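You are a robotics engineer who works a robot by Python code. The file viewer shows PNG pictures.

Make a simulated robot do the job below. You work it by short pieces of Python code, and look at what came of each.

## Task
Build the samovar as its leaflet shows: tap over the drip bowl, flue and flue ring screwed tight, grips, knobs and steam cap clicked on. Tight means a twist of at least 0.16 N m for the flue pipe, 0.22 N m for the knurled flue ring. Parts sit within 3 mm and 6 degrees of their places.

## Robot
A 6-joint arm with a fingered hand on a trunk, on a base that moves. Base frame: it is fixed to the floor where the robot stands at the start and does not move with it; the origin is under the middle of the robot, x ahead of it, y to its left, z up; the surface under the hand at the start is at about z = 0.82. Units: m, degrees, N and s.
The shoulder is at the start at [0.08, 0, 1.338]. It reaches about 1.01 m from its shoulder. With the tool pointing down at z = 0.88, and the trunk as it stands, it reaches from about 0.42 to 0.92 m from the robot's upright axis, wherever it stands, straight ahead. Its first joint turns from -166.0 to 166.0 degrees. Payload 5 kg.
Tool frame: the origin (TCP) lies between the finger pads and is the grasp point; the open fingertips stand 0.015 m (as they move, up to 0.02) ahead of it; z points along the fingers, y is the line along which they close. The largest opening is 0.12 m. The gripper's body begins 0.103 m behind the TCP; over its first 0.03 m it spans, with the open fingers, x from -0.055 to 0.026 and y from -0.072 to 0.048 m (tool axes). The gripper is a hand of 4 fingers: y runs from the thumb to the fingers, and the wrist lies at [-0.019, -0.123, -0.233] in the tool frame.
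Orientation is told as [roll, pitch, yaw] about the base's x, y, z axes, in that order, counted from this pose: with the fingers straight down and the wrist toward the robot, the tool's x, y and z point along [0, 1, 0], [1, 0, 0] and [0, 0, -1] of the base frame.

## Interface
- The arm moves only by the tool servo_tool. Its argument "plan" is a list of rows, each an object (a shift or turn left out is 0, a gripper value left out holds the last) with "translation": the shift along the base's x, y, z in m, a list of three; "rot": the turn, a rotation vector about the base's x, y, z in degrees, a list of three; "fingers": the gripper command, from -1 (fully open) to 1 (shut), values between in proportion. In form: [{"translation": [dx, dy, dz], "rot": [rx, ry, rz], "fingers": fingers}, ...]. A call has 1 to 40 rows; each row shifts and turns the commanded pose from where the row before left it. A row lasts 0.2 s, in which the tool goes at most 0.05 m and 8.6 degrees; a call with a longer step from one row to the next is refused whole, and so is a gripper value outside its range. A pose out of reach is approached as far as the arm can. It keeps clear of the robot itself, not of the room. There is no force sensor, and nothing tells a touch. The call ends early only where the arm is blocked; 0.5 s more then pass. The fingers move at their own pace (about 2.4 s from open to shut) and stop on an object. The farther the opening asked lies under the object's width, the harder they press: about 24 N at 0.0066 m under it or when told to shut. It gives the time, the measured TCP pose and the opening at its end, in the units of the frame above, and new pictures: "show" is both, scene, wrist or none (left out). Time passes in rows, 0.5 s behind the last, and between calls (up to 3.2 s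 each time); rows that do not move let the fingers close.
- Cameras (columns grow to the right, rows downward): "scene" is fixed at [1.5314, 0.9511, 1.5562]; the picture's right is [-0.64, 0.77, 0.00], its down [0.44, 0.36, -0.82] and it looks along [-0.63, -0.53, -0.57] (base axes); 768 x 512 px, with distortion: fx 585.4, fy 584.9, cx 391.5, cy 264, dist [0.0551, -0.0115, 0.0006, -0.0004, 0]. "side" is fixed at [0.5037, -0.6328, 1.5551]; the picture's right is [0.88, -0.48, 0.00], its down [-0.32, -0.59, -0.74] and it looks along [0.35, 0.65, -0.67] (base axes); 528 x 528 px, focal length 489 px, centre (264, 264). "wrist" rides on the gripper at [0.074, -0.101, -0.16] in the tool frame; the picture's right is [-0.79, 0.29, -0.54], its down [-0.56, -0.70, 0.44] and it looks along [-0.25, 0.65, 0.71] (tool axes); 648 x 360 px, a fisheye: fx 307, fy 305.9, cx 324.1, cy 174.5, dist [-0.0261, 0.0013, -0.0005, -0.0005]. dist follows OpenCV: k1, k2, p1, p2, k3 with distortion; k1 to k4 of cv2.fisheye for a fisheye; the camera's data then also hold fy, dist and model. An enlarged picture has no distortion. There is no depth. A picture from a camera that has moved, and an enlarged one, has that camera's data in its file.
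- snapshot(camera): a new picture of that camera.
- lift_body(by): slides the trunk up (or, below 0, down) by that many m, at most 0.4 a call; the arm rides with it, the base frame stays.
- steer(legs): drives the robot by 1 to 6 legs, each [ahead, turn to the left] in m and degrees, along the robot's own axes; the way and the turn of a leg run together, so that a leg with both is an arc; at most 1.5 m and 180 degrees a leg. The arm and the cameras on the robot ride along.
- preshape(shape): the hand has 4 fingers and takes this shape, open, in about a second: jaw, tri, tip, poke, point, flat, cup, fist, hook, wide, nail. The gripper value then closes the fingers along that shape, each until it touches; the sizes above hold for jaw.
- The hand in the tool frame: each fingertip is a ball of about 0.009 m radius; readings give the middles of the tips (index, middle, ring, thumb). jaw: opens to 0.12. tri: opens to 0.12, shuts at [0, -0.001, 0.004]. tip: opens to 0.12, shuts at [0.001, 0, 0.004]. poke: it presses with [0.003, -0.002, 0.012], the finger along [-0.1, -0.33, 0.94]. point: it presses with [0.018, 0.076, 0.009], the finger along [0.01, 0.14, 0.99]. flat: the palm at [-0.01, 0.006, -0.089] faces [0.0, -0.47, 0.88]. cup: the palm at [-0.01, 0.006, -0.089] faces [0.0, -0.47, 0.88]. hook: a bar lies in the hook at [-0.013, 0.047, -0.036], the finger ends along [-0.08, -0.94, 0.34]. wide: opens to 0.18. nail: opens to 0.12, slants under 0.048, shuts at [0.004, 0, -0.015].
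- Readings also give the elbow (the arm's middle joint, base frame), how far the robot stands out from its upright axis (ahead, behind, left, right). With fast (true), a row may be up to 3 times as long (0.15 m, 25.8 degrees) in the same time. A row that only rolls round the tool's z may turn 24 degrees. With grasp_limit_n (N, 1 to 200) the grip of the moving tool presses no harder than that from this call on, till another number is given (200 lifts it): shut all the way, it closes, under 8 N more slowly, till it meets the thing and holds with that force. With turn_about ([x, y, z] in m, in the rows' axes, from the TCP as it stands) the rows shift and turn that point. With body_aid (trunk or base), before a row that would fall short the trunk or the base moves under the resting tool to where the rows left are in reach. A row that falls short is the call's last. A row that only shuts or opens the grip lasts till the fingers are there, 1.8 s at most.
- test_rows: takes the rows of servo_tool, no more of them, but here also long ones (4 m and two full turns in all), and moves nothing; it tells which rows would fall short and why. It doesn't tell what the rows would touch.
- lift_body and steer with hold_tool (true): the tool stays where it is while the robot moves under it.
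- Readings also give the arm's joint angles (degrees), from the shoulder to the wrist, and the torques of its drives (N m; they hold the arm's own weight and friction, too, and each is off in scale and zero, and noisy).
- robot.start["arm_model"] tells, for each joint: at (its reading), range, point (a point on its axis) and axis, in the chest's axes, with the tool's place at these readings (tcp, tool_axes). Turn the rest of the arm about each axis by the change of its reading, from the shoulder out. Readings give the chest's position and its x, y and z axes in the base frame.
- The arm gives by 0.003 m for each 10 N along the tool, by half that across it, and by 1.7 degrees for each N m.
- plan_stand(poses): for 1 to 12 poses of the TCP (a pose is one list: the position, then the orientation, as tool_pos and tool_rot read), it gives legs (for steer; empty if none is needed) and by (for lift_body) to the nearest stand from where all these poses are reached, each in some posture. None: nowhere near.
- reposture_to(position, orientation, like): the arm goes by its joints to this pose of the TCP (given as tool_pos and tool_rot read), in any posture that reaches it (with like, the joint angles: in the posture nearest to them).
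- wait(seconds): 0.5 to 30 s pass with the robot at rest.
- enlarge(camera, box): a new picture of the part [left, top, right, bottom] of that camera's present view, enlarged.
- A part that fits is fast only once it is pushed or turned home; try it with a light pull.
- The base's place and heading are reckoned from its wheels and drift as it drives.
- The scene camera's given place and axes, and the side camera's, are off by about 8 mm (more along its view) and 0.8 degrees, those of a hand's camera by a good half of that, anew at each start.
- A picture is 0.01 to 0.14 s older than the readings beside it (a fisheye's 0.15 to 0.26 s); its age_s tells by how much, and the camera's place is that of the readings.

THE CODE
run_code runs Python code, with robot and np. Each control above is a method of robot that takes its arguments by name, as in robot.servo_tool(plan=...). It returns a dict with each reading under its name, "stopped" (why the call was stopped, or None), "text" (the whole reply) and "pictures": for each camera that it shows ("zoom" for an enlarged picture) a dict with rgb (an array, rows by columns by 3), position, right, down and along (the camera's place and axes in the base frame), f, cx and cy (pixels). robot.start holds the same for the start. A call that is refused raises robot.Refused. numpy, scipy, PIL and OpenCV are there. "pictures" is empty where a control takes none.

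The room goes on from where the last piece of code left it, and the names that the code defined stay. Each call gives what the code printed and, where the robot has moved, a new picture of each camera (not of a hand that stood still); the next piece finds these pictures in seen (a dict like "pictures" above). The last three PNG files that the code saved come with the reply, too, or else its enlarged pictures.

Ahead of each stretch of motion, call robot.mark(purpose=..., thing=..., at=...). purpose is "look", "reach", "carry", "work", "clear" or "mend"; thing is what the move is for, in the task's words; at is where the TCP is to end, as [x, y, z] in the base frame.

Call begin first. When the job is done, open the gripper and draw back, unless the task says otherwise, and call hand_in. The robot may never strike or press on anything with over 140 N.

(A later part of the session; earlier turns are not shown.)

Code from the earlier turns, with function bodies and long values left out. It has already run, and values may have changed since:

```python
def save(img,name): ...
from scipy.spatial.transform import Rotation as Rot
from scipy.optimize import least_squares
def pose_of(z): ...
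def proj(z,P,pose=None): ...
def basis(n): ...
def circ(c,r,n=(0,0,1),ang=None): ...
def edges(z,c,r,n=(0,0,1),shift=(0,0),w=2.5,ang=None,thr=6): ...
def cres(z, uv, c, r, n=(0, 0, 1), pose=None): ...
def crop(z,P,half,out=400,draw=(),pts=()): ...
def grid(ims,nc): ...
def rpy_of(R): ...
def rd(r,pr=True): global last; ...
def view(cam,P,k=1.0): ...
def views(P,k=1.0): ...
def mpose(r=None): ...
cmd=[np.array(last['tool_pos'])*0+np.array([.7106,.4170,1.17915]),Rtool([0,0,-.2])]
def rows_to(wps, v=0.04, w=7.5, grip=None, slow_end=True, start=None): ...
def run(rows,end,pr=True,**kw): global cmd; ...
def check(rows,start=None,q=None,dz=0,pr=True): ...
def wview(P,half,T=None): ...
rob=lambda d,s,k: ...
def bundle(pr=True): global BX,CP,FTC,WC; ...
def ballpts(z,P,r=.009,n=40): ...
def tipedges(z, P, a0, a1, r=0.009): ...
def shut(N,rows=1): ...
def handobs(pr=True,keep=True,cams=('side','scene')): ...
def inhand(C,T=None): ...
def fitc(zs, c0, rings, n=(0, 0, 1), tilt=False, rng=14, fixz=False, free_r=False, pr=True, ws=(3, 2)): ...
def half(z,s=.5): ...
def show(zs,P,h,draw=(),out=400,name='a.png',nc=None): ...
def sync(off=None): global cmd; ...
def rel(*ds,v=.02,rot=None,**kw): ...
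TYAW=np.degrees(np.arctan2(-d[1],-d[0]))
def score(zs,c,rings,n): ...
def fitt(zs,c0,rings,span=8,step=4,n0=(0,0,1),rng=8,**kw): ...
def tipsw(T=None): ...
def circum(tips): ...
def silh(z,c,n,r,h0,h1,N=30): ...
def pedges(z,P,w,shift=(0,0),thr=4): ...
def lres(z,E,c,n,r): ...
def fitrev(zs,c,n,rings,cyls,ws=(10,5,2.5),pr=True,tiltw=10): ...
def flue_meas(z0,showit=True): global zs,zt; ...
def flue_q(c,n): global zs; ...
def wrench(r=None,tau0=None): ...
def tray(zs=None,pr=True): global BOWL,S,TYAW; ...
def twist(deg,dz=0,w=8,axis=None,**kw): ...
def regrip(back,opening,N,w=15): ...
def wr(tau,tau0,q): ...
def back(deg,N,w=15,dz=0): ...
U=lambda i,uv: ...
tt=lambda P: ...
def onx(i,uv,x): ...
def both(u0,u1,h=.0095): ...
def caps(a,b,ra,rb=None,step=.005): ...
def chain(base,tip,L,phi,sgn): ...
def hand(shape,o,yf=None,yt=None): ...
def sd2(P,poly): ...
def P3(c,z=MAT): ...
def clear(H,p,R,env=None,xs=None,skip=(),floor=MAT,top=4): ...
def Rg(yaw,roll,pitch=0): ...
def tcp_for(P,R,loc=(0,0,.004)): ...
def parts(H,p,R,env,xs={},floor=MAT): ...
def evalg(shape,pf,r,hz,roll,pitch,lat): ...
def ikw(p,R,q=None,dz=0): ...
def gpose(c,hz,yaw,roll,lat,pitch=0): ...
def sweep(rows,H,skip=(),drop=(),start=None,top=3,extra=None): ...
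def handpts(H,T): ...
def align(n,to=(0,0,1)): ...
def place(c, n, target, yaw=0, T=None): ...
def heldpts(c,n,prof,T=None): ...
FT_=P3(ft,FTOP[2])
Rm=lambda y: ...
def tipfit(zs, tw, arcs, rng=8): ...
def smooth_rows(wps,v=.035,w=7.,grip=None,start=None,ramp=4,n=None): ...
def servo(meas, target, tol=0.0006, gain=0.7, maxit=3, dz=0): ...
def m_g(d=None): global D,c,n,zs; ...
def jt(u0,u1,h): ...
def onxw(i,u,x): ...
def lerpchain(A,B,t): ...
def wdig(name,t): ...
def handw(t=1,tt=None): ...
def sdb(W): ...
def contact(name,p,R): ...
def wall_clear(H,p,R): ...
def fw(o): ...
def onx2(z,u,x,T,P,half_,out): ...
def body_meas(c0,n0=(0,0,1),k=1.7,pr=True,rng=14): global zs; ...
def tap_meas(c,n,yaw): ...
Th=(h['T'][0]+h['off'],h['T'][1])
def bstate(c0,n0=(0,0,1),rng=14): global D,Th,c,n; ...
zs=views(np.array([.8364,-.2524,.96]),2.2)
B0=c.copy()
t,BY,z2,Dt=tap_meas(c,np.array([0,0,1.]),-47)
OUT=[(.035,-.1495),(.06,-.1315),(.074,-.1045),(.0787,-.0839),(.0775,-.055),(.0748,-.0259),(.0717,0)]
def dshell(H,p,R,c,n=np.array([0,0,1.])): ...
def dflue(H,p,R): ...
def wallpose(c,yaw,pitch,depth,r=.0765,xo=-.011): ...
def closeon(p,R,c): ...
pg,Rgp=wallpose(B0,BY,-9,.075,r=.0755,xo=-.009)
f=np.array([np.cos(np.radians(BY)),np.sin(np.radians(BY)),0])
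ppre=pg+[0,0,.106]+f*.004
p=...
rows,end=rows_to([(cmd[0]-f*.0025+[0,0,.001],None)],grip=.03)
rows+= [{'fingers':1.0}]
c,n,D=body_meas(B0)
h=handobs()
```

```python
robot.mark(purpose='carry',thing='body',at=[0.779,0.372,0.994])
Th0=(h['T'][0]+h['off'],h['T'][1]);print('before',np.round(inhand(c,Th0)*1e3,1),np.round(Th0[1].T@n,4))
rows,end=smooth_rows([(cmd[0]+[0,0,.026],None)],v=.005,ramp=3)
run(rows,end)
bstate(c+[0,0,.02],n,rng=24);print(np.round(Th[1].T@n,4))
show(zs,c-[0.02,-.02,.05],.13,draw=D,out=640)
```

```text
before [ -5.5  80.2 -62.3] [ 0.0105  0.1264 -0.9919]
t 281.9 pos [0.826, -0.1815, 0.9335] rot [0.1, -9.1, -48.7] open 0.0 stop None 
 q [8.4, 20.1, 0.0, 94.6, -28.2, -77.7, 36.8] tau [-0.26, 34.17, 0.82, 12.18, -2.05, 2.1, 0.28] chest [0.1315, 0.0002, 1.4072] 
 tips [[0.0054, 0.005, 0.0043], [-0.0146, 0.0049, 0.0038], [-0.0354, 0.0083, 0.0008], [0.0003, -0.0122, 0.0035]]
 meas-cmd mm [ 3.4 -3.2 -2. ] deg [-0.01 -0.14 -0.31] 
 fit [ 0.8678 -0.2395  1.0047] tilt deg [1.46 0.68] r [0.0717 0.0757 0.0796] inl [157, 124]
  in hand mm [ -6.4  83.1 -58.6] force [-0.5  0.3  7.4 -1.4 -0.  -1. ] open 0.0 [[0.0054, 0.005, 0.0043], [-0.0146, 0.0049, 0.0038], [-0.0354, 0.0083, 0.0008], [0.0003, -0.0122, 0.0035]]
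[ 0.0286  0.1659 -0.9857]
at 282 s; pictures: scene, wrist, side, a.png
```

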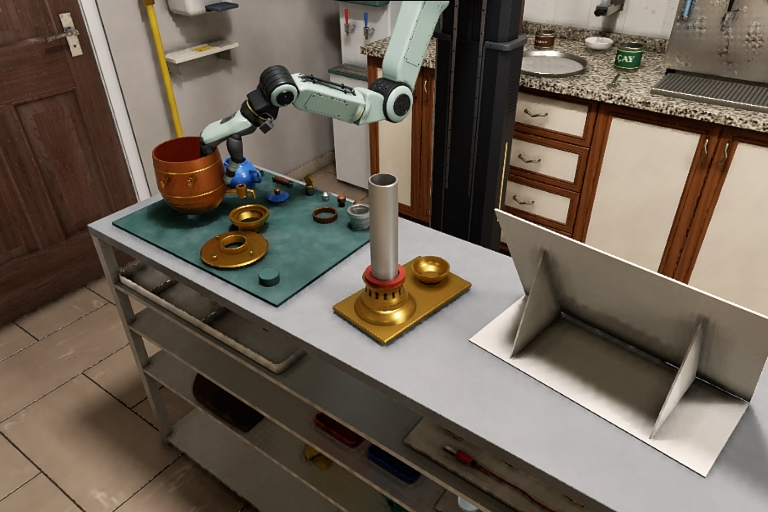

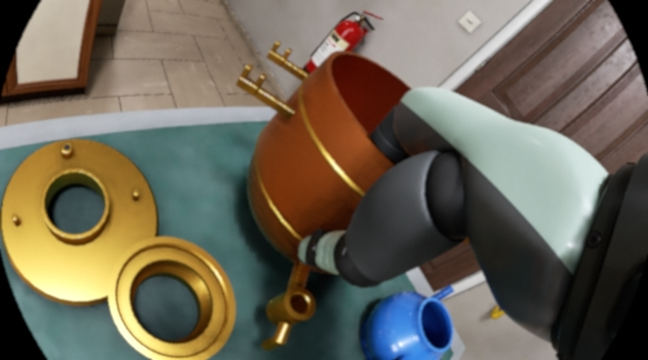

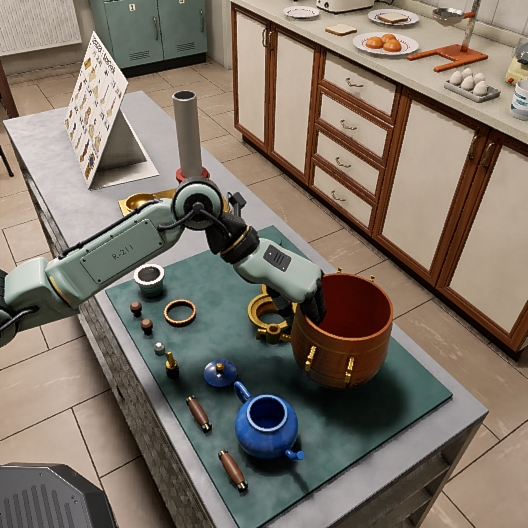

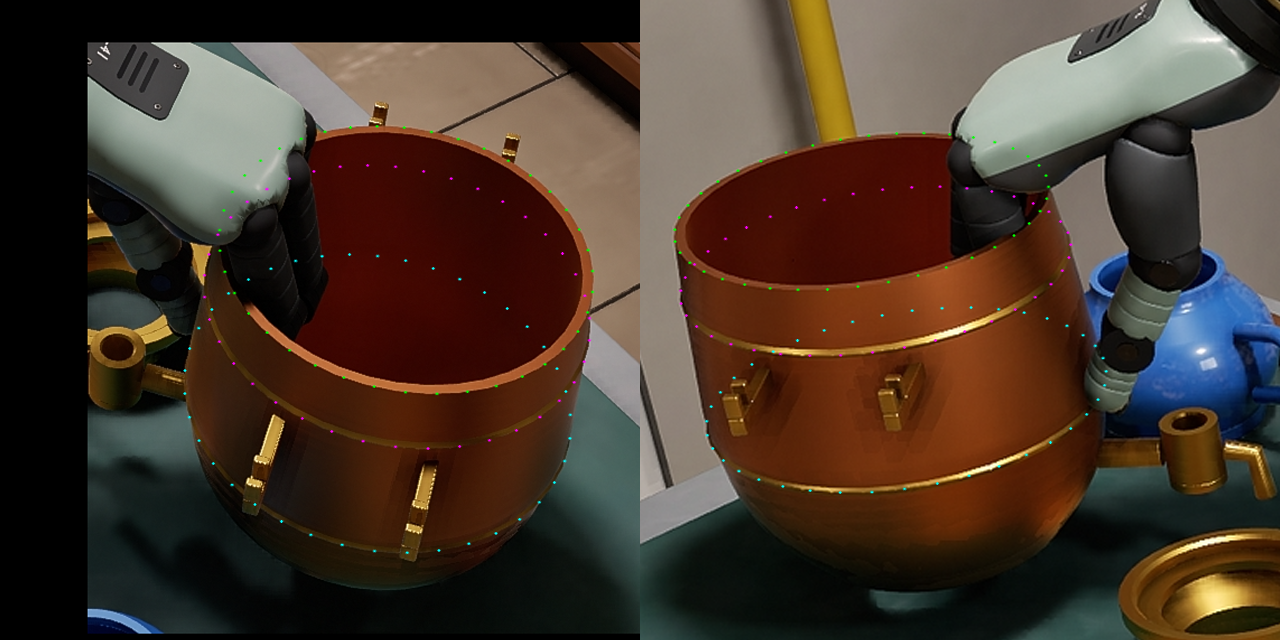

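```python
rd(robot.wait(seconds=1.5),False)
bstate(c,n);print(np.round(Th[1].T@n,4))
t,by,z2,Dt=tap_meas(c,n,-48)
show(z2,t,.03,draw=Dt,out=300,name='c.png')
```

```text
fit [ 0.8678 -0.2397  1.0048] tilt deg [1.38 0.67] r [0.0717 0.0757 0.0796] inl [157, 122]
  in hand mm [ -6.4  83.1 -58.7] force [-0.7  0.6  6.9 -1.5 -0.1 -1. ] open 0.0 [[0.0054, 0.005, 0.0043], [-0.0146, 0.0049, 0.0038], [-0.0354, 0.0083, 0.0008], [0.0003, -0.0122, 0.0035]]
[ 0.0275  0.1652 -0.9859]
 fit [ 0.7902 -0.1581  0.9058] tilt deg [1.38 0.67] r [0.012  0.0078] inl [209, 215]
 tap yaw -47.72 radius 0.1118
at 283 s; pictures: scene, wrist, side, c.png
```

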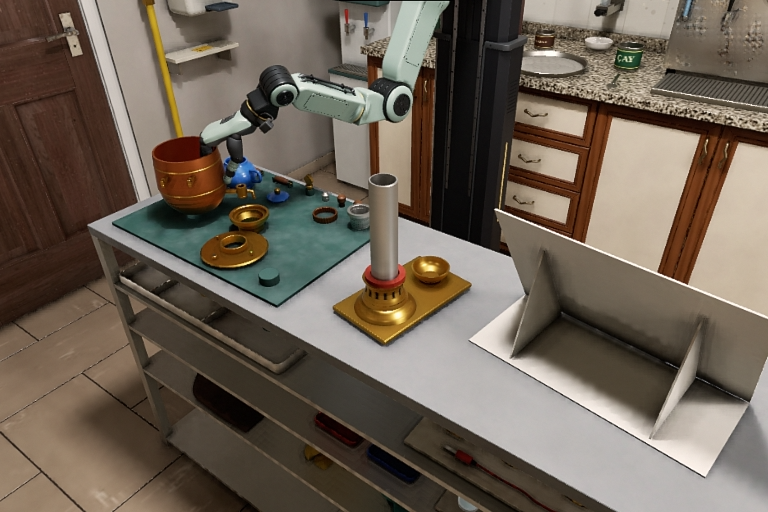

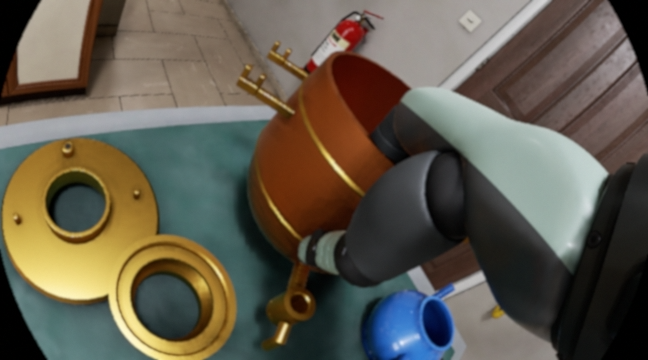

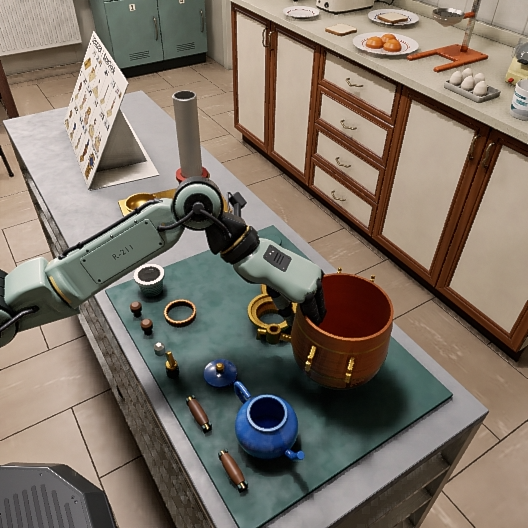

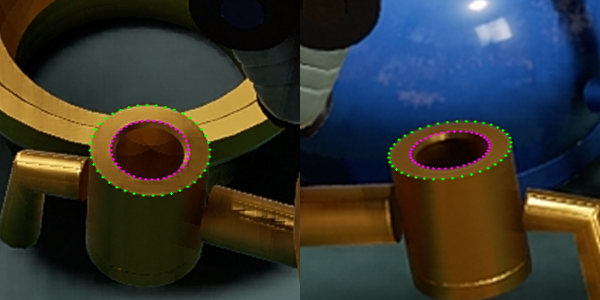

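```python
cH=FT_+[0,0,.1495+.014]
pH,RH=place(c,n,cH,TYAW-by,Th);print(pH,rpy_of(RH))
BP=[(r,h) for r,h in OUT]
a_,b_,_=basis(n);yb=np.radians(by);fb=np.cos(yb)*a_+np.sin(yb)*b_;lb=np.cross(n,fb)
ex=[c-fb*r+n*h for r,h in[(.112,-.1),(.112,-.125),(.138,-.13),(.135,-.11)]]+[c+fb*u+lb*v+n*h for u in(-.031,.031) for v in(-.112,.112) for h in(-.02,-.04)]
held=np.vstack([heldpts(c,n,BP,Th),np.c_[(np.array(ex)-Th[0])@Th[1],np.full(len(ex),.006)]])
Rm=Rot.from_rotvec(Rot.from_matrix(RH@cmd[1].T).as_rotvec()*.8).as_matrix()@cmd[1]
wps=[(cmd[0]+[0,0,.04],None),(np.array([pH[0]+.005,pH[1]-.15,pH[2]+.008]),Rm),(pH+[0,-.03,.006],RH),(pH,RH)]
rows,end=smooth_rows(wps,v=.028,ramp=6)
check(rows);sweep(rows,hand('jaw',.004),drop=('body',),extra=held,top=4)
print(np.round([np.linalg.norm(r['translation'])*1e3 for r in rows]))
```

```text
[0.7844 0.3729 1.2022] [ 1.5984 -9.5067 -6.6129]
30 rows; qmin [ -42.   20.   96.  -33. -113.   21.] qmax [  8.  47. 116. -28. -79.  36.] step 3.0 err 0.0 OK
 sweep [(15.7, 'flue', 'held', 27), (24.0, 'crown', 'held', 0), (28.1, 'floor', 'held', 0), (54.5, 'teapot', 'held', 0)]
[ 4.  9. 16. 21. 27. 27. 27. 27. 27. 27. 27. 27. 27. 27. 27. 27. 27. 27. 27. 27. 26. 27. 27. 26. 22. 18. 13.  8.  4.  1.]
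at 283 s; pictures: none, as the robot has not moved
```

```python
wps=[(cmd[0]+[0,0,.04],None),(np.array([pH[0]+.035,pH[1]-.15,pH[2]+.004]),Rm),(pH+[.005,-.03,.006],RH),(pH,RH)]
rows,end=smooth_rows(wps,v=.028,ramp=6)
Q=check(rows);sweep(rows,hand('jaw',.004),drop=('body',),extra=held,top=4)
assert Q[:,5].min()>-111
run(rows,end)
bstate(cH,rng=24);print(np.round(Th[1].T@n,4))
print('bottom',c-n*.1495,'off mm',np.round((c-n*.1495-FT_)*1e3,1))
show(zs,c-[0,0,.08],.13,draw=D+[circ(FT_,.026,(0,0,1))[::3]],out=640)
```

```text
30 rows; qmin [ -42.   20.   96.  -33. -109.   22.] qmax [  8.  47. 112. -28. -79.  36.] step 2.0 err 0.0 OK
 sweep [(15.6, 'flue', 'held', 27), (24.0, 'crown', 'held', 0), (28.1, 'floor', 'held', 0), (54.5, 'teapot', 'held', 0)]
t 290.4 pos [0.7871, 0.3703, 1.2012] rot [1.7, -9.4, -7.1] open 0.0 stop None 
 q [-41.4, 46.7, 0.0, 97.9, -33.0, -105.7, 28.3] tau [-0.25, 42.26, 0.84, 9.73, -1.6, 2.39, 0.21] chest [0.1317, 0.0005, 1.4073] 
 tips [[0.0076, 0.0041, 0.0054], [-0.0137, 0.0051, 0.0042], [-0.0361, 0.0082, 0.0001], [-0.0003, -0.0114, 0.0028]]
 meas-cmd mm [ 2.7 -2.6 -1. ] deg [ 0.11  0.09 -0.47] 
 fit [0.8579 0.3551 1.2731] tilt deg [-0.26  0.79] r [0.0717 0.0757 0.0796] inl [50, 119]
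  in hand mm [ -5.6  83.6 -59.8] force [ 2.6  3.5 15.2 -1.7  1.1 -1.5] open 0.0 [[0.0076, 0.0041, 0.0054], [-0.0137, 0.0051, 0.0042], [-0.0361, 0.0082, 0.0001], [-0.0003, -0.0114, 0.0028]]
[ 0.0424  0.1571 -0.9867]
bottom [0.8585 0.353  1.1236] off mm [ 3.2 -3.5 13.4]
at 290 s; pictures: scene, wrist, side, a.png
```

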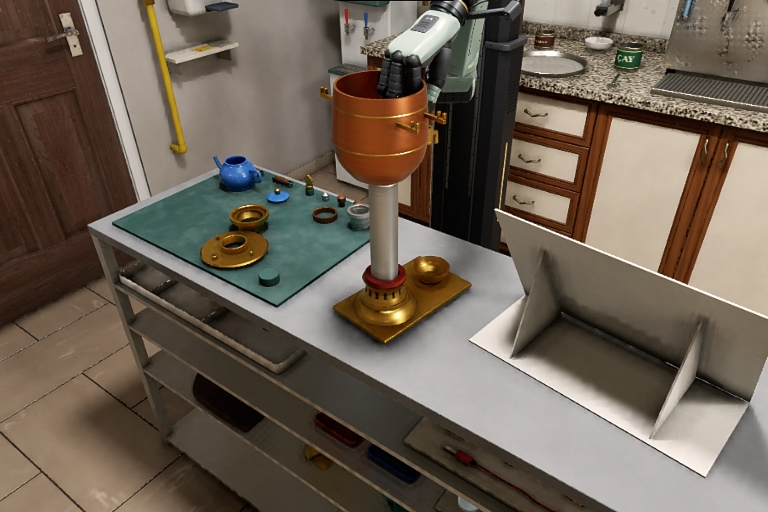

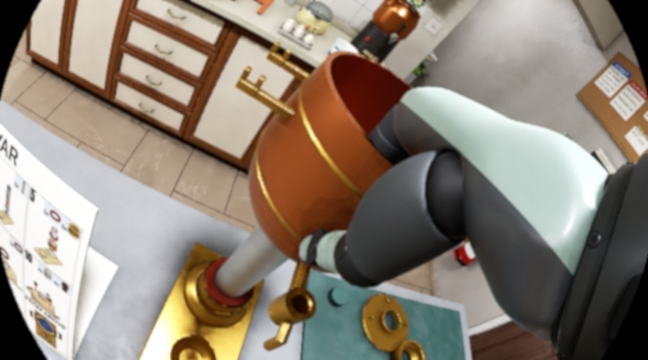

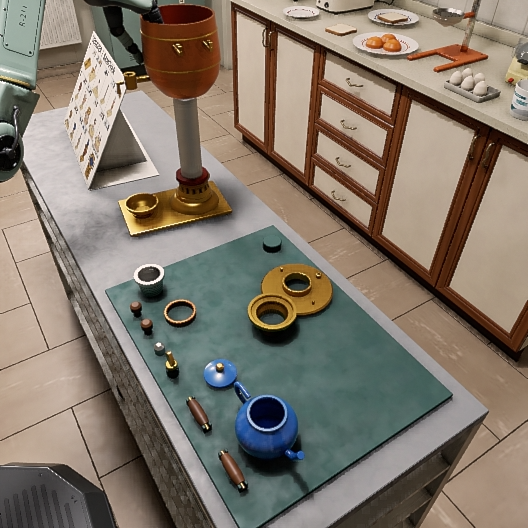

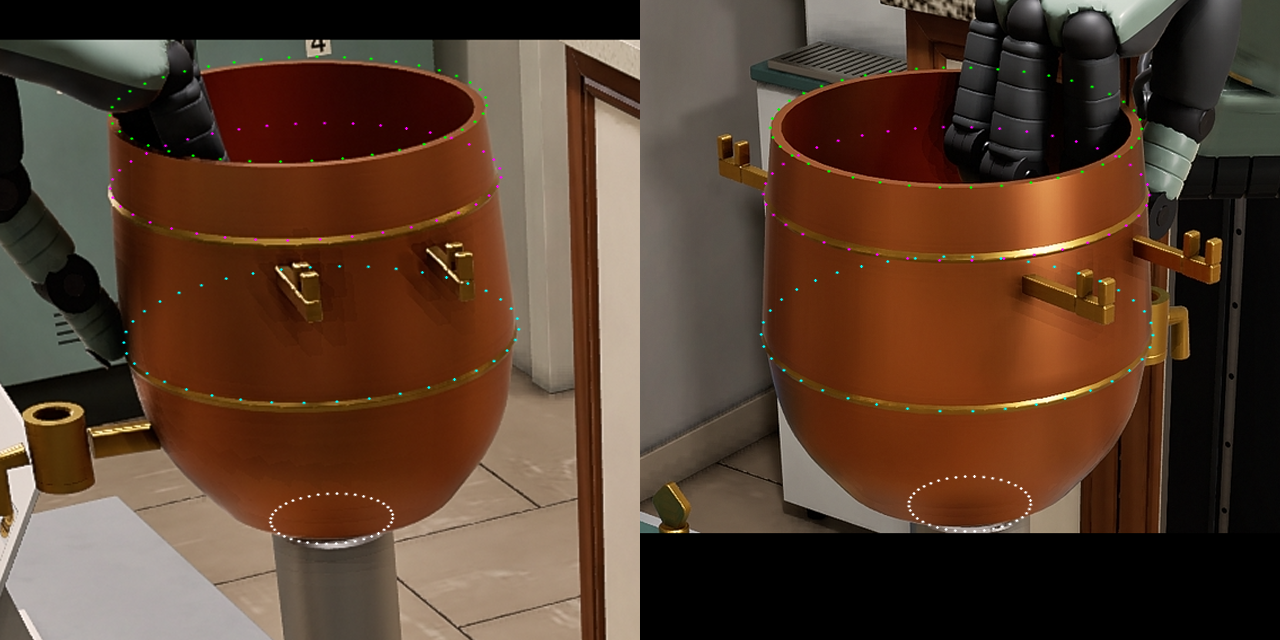

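```python
bstate(c,n);print('bottom off mm',np.round((c-n*.1495-FT_)*1e3,1))
Pq=FT_+[0,0,.0]
z3=views(Pq,1.0)+[wview(Pq,.09)]
show(z3,Pq,.065,draw=[circ(FT_,.026,(0,0,1))[::3],circ(c-n*.1495,.035,n)[::3],circ(FT_-[0,0,.04],.026,(0,0,1))[::3]],out=520)
show(zs,c-[0,0,.08],.13,draw=D,out=640,name='b.png')
```

```text
 fit [0.8579 0.3557 1.2734] tilt deg [-1.34  0.6 ] r [0.0717 0.0757 0.0796] inl [64, 69]
  in hand mm [ -4.9  83.7 -60. ] force [ 2.6  3.5 15.2 -1.7  1.1 -1.5] open 0.0 [[0.0076, 0.0041, 0.0054], [-0.0137, 0.0051, 0.0042], [-0.0361, 0.0082, 0.0001], [-0.0003, -0.0114, 0.0028]]
bottom off mm [ 6.1 -2.4 13.7]
at 290 s; pictures: a.png, b.png
```

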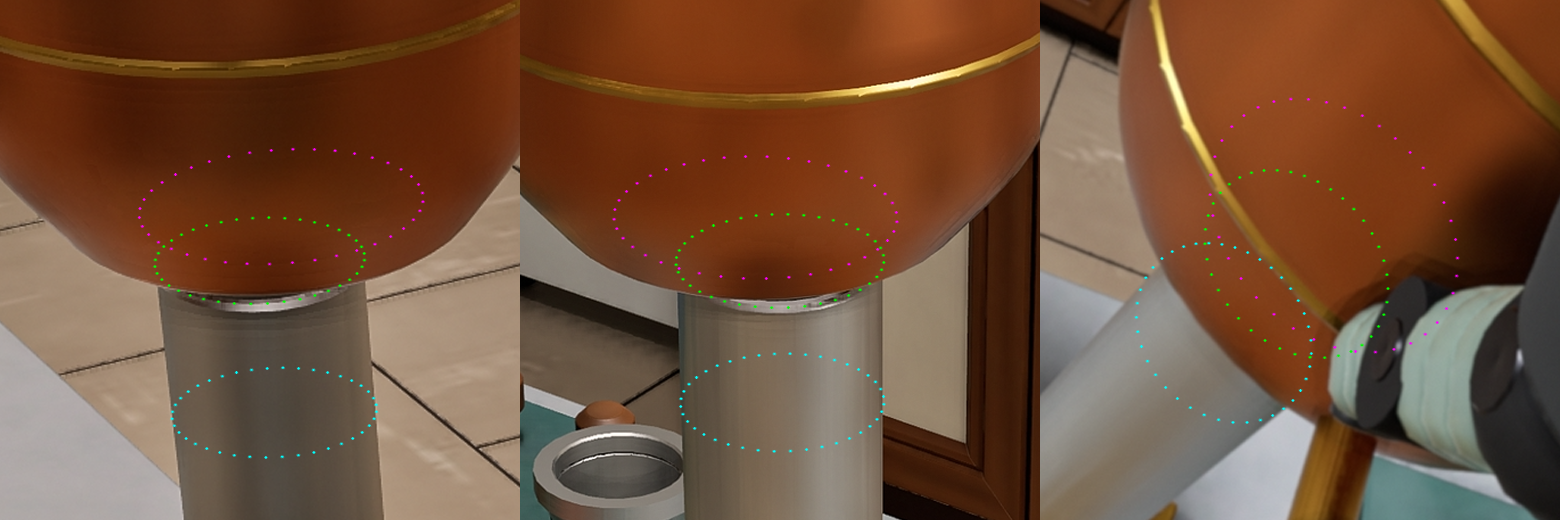

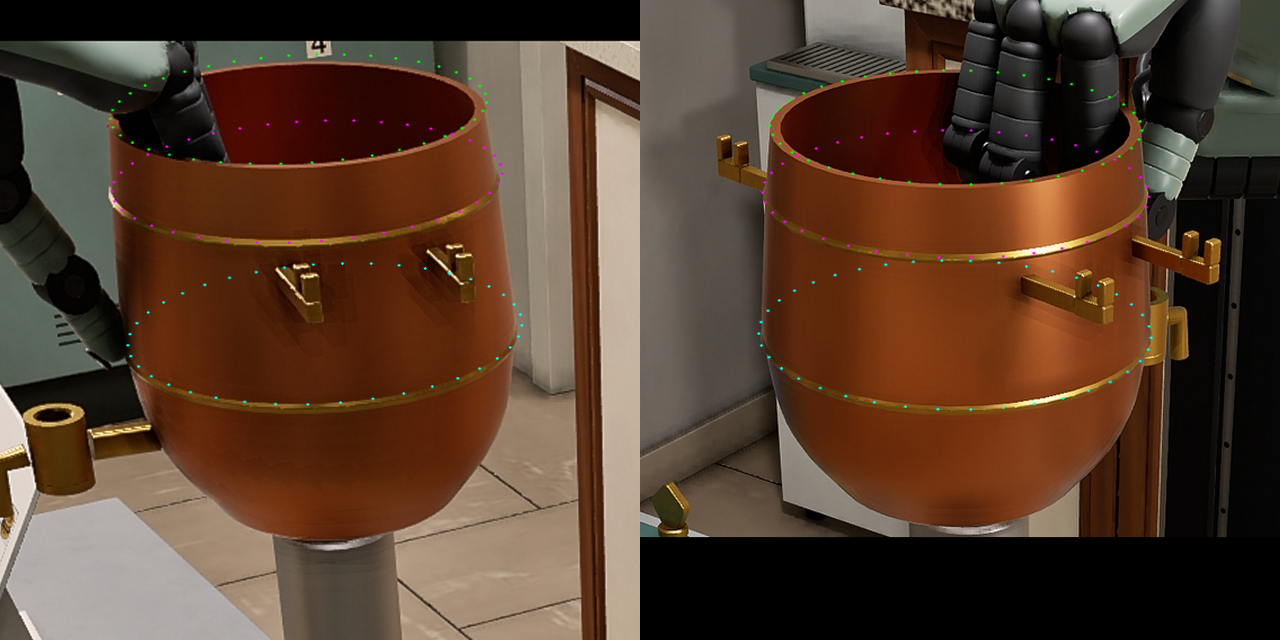

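```python
zf=views(FT_-[0,0,.07],1.4)
cf,nf,Df=fitrev(zf,FT_,(0,0,1),[],[(.026,-.16,-.012)],ws=(10,4,2))
for z in zf+z3[:2]:
    for hh in(-.02,-.08,-.14):
        Ps=silh(z,FT_,np.array([0,0,1.]),.026,hh-.012,hh+.012,N=20);o=[]
        for P in Ps:
            E=pedges(z,P,10)
            if len(E)>5:
                q=proj(z,P);o.append(np.median(E[:,0]-np.interp(E[:,1],*(q[np.argsort(q[:,1])].T[::-1]))))
        d=np.linalg.norm(FT_-pose_of(z)[0]);print(z['cam'],hh,np.round(np.array(o)*d/z['f']*1e3,2))
```

```text
 fit [  0.8553   0.3565 -17.146 ] tilt deg [-0. -0.] inliers 162 / 163
side -0.02 [-0.41  0.  ]
side -0.08 [-0.41  0.14]
side -0.14 [-0.41  0.14]
scene -0.02 [-0.3  0.1]
scene -0.08 [-0.3  0. ]
scene -0.14 [-0.3  0.1]
side -0.02 [-0.39  0.1 ]
side -0.08 [-0.39  0.1 ]
side -0.14 []
scene -0.02 [-0.36  0.07]
scene -0.08 [-0.36 -0.11]
scene -0.14 []
at 290 s; pictures: 608_zoom.png, 609_zoom.png
```

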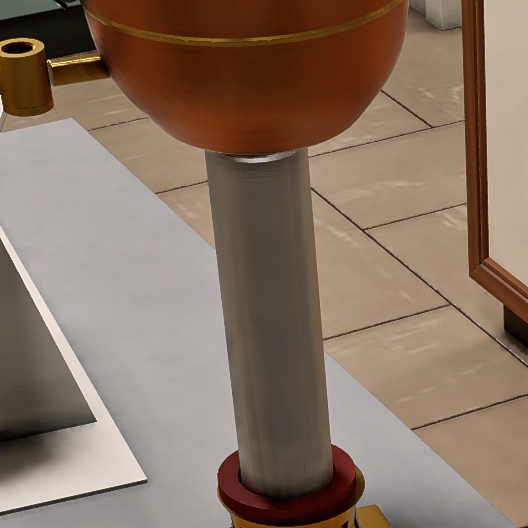

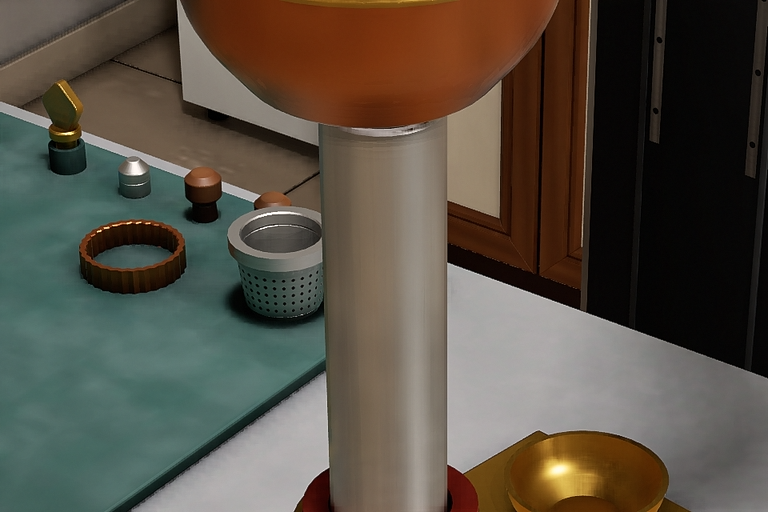

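```python
from scipy.interpolate import PchipInterpolator as PC
HK=np.array([-.1495,-.145,-.138,-.128,-.116,-.102,-.086,-.07,-.05,-.026,0])
RK=np.array([.036,.046,.055,.064,.071,.076,.0787,.0788,.0775,.0748,.0717])
def sil_pts(z,c,n,RK,N=70):
    pc=PC(HK,RK);hs=np.r_[np.linspace(-.1494,-.125,N//2),np.linspace(-.123,-.003,N//2)];r=pc(hs);dr=pc(hs,1);a,b,n=basis(n);v=c-pose_of(z)[0];vp=np.hypot(v@a,v@b);az=np.arctan2(v@b,v@a)
    x=(dr*(v@n+hs)-r)/vp;ok=np.abs(x)<.995;out=[]
    for s in(1,-1):
        ph=az+s*np.arccos(x[ok]);out.append(c+hs[ok,None]*n+r[ok,None]*(np.cos(ph)[:,None]*a+np.sin(ph)[:,None]*b))
    return out
def sres(z,E,c,n,RK):
    cc,R=pose_of(z);d=np.c_[(E-[z['cx'],z['cy']])/z['f'],np.ones(len(E))]@R.T;d/=np.linalg.norm(d,axis=1)[:,None]
    t0=d@(c-n*.075-cc);t=t0[:,None]+np.linspace(-.08,.08,161)[None];W=cc+d[:,None]*t[...,None]-c;h=W@n;rho=np.sqrt(np.maximum((W*W).sum(-1)-h*h,0))
    pc=PC(HK,RK);hg=np.linspace(HK[0],0,300);hc=np.clip(h,HK[0],0);r=np.interp(hc,hg,pc(hg));dr=np.interp(hc,hg,pc(hg,1))
    sd=(rho-r)/np.sqrt(1+dr*dr);sd=np.where(h<HK[0],np.maximum(sd,0)+(HK[0]-h),sd);sd=np.where(h>0,np.maximum(sd,0)+h,sd)
    return sd.min(1)*z['f']/((c-cc)@R[:,2])
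RIMS=[.0717,.0676]
def fitbody(zs,c,n,free=False,ws=(9,4,2),pr=True,rims=True):
    global RK,RIMS
    c=np.array(c,float);n=np.array(n,float);rk=RK.copy();rr=np.array(RIMS);c0=c.copy()
    for w in ws:
        it=[]
        for z in zs:
            for P in sil_pts(z,c,n,rk):
                if len(P)>4:
                    E=pedges(z,P,w)
                    if len(E): it.append((z,'s',0,E))
            if rims and z['cam']!='wrist':
                aa,bb,_=basis(n);v=pose_of(z)[0]-c;ang=np.linspace(0,2*np.pi,160,endpoint=False);cs=np.cos(ang-np.arctan2(v@bb,v@aa))
                for k,m in((0,cs<.1),(1,cs>.2),(1,cs<-.2)):
                    E=edges(z,c,rr[k],n,w=min(w,3.),ang=ang[m],thr=4)
                    if len(E): it.append((z,'c',k,E))
        def f(x):
            nn=np.array([x[3],x[4],np.sqrt(1-x[3]**2-x[4]**2)]);r_=x[5:-2] if free else rk;q=x[-2:] if free else rr
            return np.concatenate([sres(z,E,x[:3],nn,r_) if k=='s' else cres(z,E,x[:3],q[j],nn) for z,k,j,E in it]+[(x[:3]-c0)*20]+([(x[5:-2]-RK)*200,(x[-2:]-RIMS)*2000] if free else []))
        s=least_squares(f,np.r_[c,n[:2],rk,rr] if free else np.r_[c,n[:2]],x_scale=1e-3,loss='cauchy',f_scale=max(.5,w/4),max_nfev=25);c=s.x[:3];n=np.r_[s.x[3:5],np.sqrt(1-s.x[3]**2-s.x[4]**2)]
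        if free: rk=s.x[5:-2];rr=s.x[-2:]
    if free: RK=rk;RIMS=list(rr);print(np.round(RK,4),np.round(rr,4))
    if pr: print(' body',c,'tilt',np.round(np.degrees(n[:2]),2),'inl',int((np.abs(s.fun)<.8).sum()),'/',len(s.fun),'bottom off',np.round((c-n*.1495-FT_)*1e3,1))
    return c,n
def bdraw(zs,c,n,h=.11,out=700,name='a.png'):
    save(grid([crop(z,c-n*.075,h,out,draw=[np.vstack(sil_pts(z,c,n,RK)),circ(c,RIMS[0],n)[::2],circ(c,RIMS[1],n)[::2]]) for z in zs],len(zs)),name)
zb=[view('side',c-[0,0,.075],1.3),view('scene',c-[0,0,.075],1.6)]
c,n=fitbody(zb,np.array([.8565,.3545,1.2725]),np.array([0,0,1.]),free=True,ws=(14,8,4))
c,n=fitbody(zb,c,n,free=True,ws=(4,2))
bdraw(zb,c,n)
```

```text
[-0.3706  0.0506  0.0579  0.0659  0.0723  0.076   0.0785  0.0784  0.0764  0.0754  0.0667] [0.0717 0.0676]
 body [0.8563 0.3537 1.272 ] tilt [-0.42  0.67] inl 475 / 566 bottom off [ 2.1 -4.5 12.4]
[-0.3706  0.0504  0.058   0.0659  0.0723  0.0761  0.0785  0.0784  0.0765  0.0755  0.0667] [0.0718 0.0676]
 body [0.8563 0.3537 1.272 ] tilt [-0.4   0.67] inl 495 / 551 bottom off [ 2.  -4.6 12.4]
at 290 s; pictures: a.png
```

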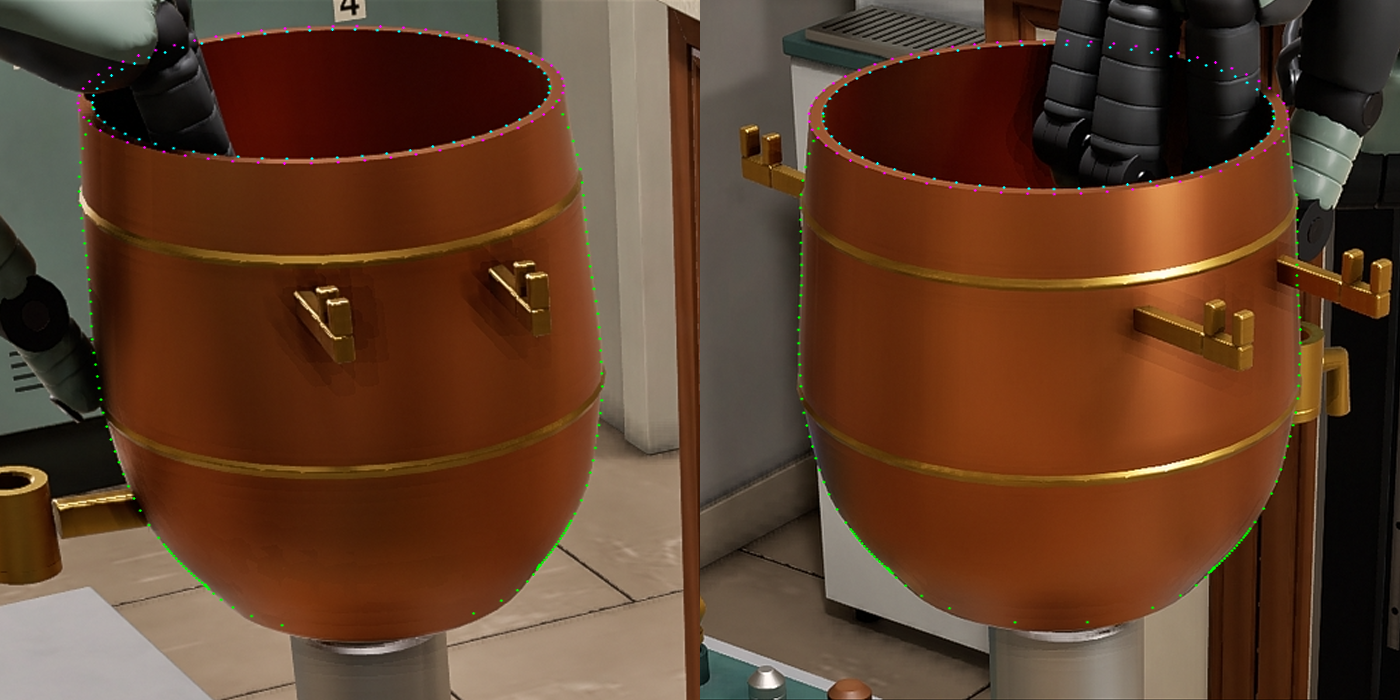

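```python
RK[0]=.042;RK[-1]=.0717;RK[-2]=.0747;RIMS=[.0717,.0676]
c,n=fitbody(zb,c,n,ws=(4,2))
def bm(c0,n0=(0,0,1),ws=(12,6,3,2)):
    global zb,c,n
    zb=[view('side',c0-[0,0,.075],1.3),view('scene',c0-[0,0,.075],1.6)]
    c,n=fitbody(zb,c0,np.array(n0,float),ws=ws);return c,n
def bmove(zbot,g=.7,yaw=0,v=.003,gt=1.,xy=None):
    bot=c-n*.1495;tg=np.r_[bot[:2]+g*((FT_[:2] if xy is None else xy)-bot[:2]),zbot]
    A=Rot.from_euler('z',yaw,degrees=True).as_matrix()@Rot.from_rotvec(gt*Rot.from_matrix(align(n)).as_rotvec()).as_matrix()
    rows,end=rows_to([(tg+A@(cmd[0]-bot),A@cmd[1])],v=v);run(rows,end,pr=False)
    return np.r_[FT_[:2],zbot+.1495]
e=bmove(FT_[2]+.006,g=.75)
bm(e);bdraw(zb,c,n,out=560)
```

```text
body [0.8563 0.3537 1.272 ] tilt [-0.41  0.68] inl 464 / 527 bottom off [ 2.  -4.6 12.4]
 meas-cmd mm [ 2.1 -1.6 -1.2] deg [ 0.15 -0.09 -0.26] 
 body [0.8554 0.356  1.2658] tilt [-0.18  0.14] inl 477 / 529 bottom off [ 0.5 -0.9  6.1]
at 292 s; pictures: scene, wrist, side, a.png
```

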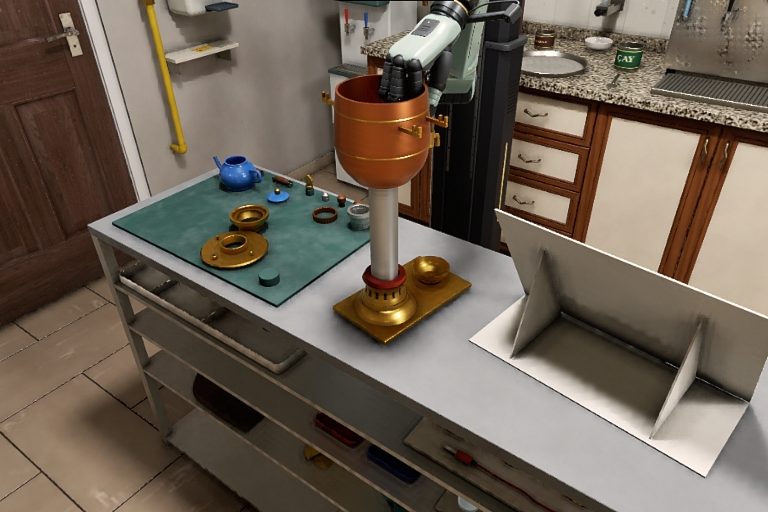

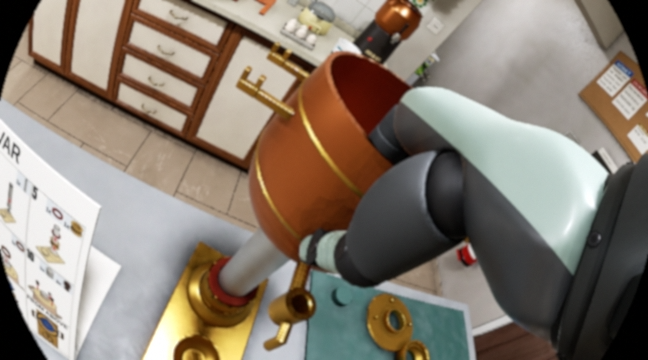

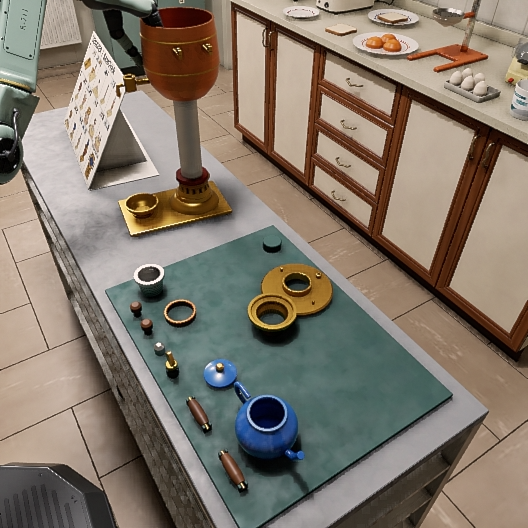

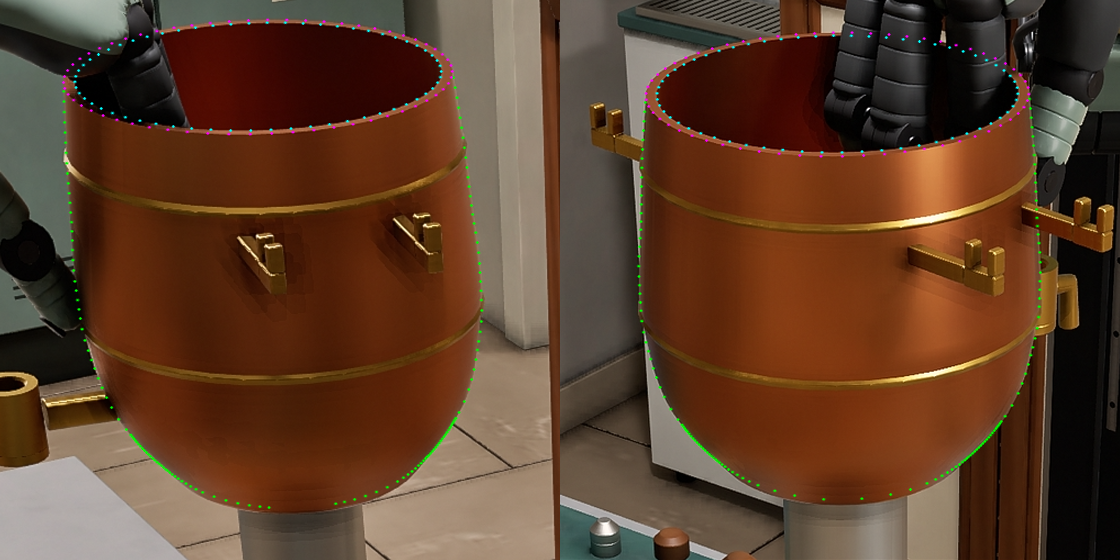

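```python
e=bmove(FT_[2]-.008,g=.7,v=.0025,gt=.5)
bm(e);h=handobs(keep=False,pr=False);Th=(h['T'][0]+h['off'],h['T'][1]);print(np.round(inhand(c,Th)*1e3,1),last['joint torques'],last['fingertips'])
# tap direction from the side camera alone, on its known height
def tapyaw(c,n,y0=TYAW):
    P=c+.1118*np.array([-np.cos(np.radians(y0)),-np.sin(np.radians(y0)),0])-n*.0999;z_=[view('side',P)]
    t,_,Dt=fitc(z_,P,[(.012,0),(.0078,0)],n=n,rng=26,fixz=True,pr=False);d=t-c+n*.0999
    # the side camera gives the ray; intersect it with the known radius
    cc=pose_of(z_[0])[0];u=(t-cc)/np.linalg.norm(t-cc);s=np.linspace(-.03,.03,601);W=t+s[:,None]*u-(c-n*.0999);hh=W@n;rho=np.linalg.norm(W-hh[:,None]*n,axis=1);i=np.argmin((rho-.1118)**2+hh**2)
    y=np.degrees(np.arctan2(-W[i,1],-W[i,0]));print(' tap yaw',round(y,2),'res mm',round((rho[i]-.1118)*1e3,1),round(hh[i]*1e3,1));return y
tapyaw(c,n);bdraw(zb,c,n,out=480)
```

```text
meas-cmd mm [ 3.4 -2.4 -1.4] deg [ 0.01  0.02 -0.17] 
 body [0.8565 0.3561 1.2511] tilt [0.21 0.02] inl 485 / 549 bottom off [ 0.7 -0.5 -8.6]
[ -7.2  81.7 -58.6] [0.33, 43.36, 0.9, 9.65, -1.62, 2.48, 0.24] [[0.0076, 0.0041, 0.0054], [-0.0137, 0.0051, 0.0042], [-0.0361, 0.0082, 0.0001], [-0.0003, -0.0114, 0.0028]]
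 tap yaw -5.54 res mm 0.0 -0.0
at 293 s; pictures: scene, wrist, side, a.png
```

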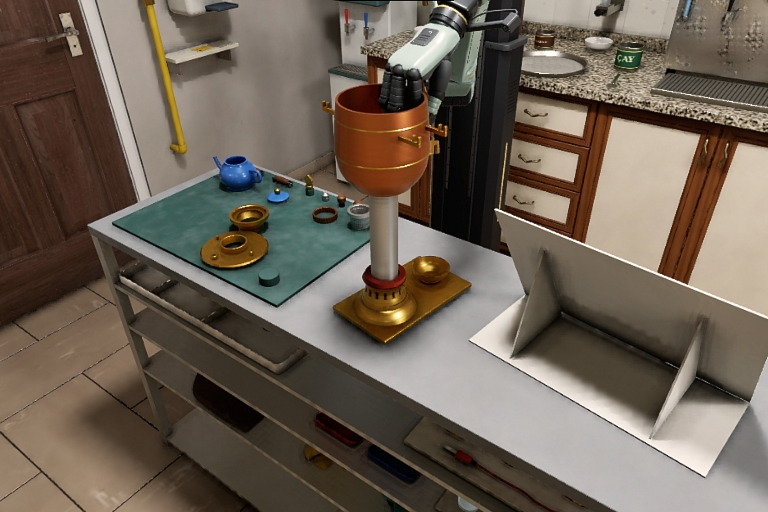

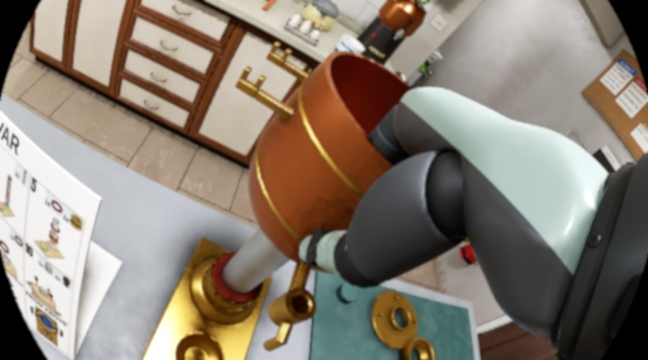

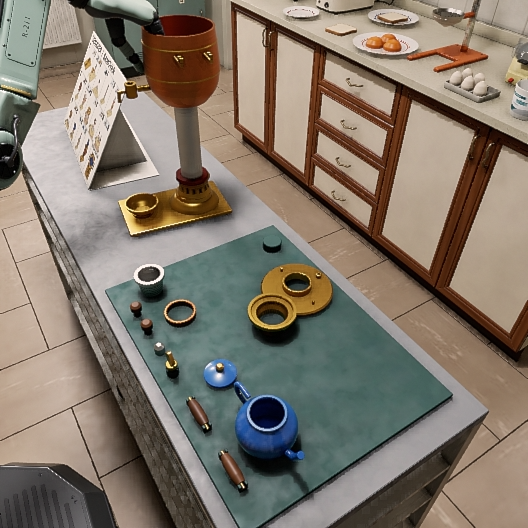

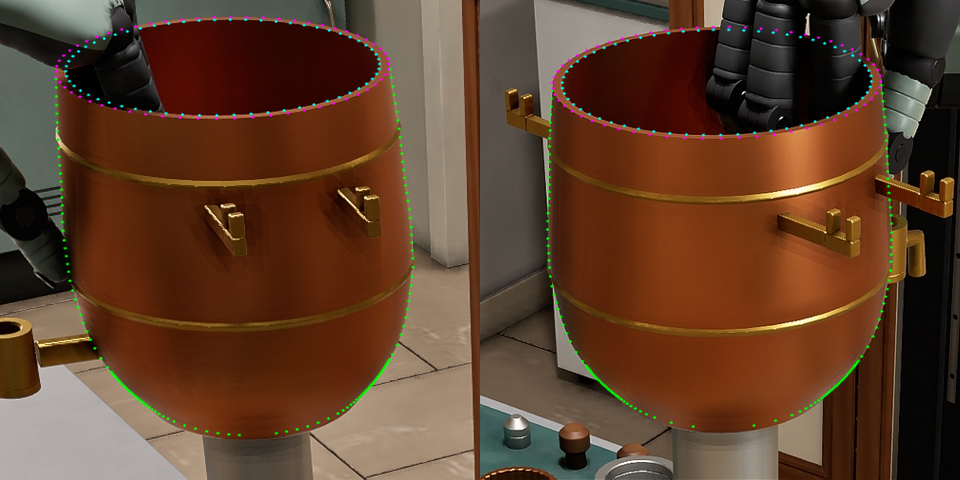

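```python
dz=(.915+.009)-(c[2]-.1495)
rows,end=smooth_rows([(cmd[0]+[-.0005,.0002,dz],None)],v=.012,ramp=4);check(rows)
run(rows,end)
bm(np.r_[FT_[:2],.924+.1495]);h=handobs(keep=False,pr=False);Th=(h['T'][0]+h['off'],h['T'][1]);print(np.round(inhand(c,Th)*1e3,1),last['joint torques'],last['fingertips'])
by=tapyaw(c,n);bdraw(zb,c,n,h=.125,out=640)
```

```text
19 rows; qmin [ -42.   30.   90.  -32. -104.   30.] qmax [-42.  45.  98. -31. -85.  42.] step 1.0 err 0.0 OK
t 297.0 pos [0.7862, 0.3734, 1.0035] rot [2.3, -8.9, -6.9] open 0.0 stop None 
 q [-41.3, 30.4, 0.0, 90.2, -30.8, -85.4, 41.1] tau [0.5, 38.33, 0.9, 11.94, -2.4, 2.15, 0.17] chest [0.1316, 0.0006, 1.4073] 
 tips [[0.0076, 0.0041, 0.0054], [-0.0141, 0.0052, 0.0025], [-0.0361, 0.0082, 0.0001], [-0.0003, -0.0114, 0.0028]]
 meas-cmd mm [ 3.5 -2.7 -1.6] deg [ 0.01  0.02 -0.17] 
 body [0.8559 0.3554 1.0747] tilt [ 0.06 -0.08] inl 471 / 534 bottom off [   0.4   -0.9 -185. ]
[ -6.3  82.6 -58.8] [0.5, 38.33, 0.9, 11.94, -2.4, 2.15, 0.17] [[0.0076, 0.0041, 0.0054], [-0.0141, 0.0052, 0.0025], [-0.0361, 0.0082, 0.0001], [-0.0003, -0.0114, 0.0028]]
 tap yaw -5.38 res mm 0.0 0.0
at 297 s; pictures: scene, wrist, side, a.png
```

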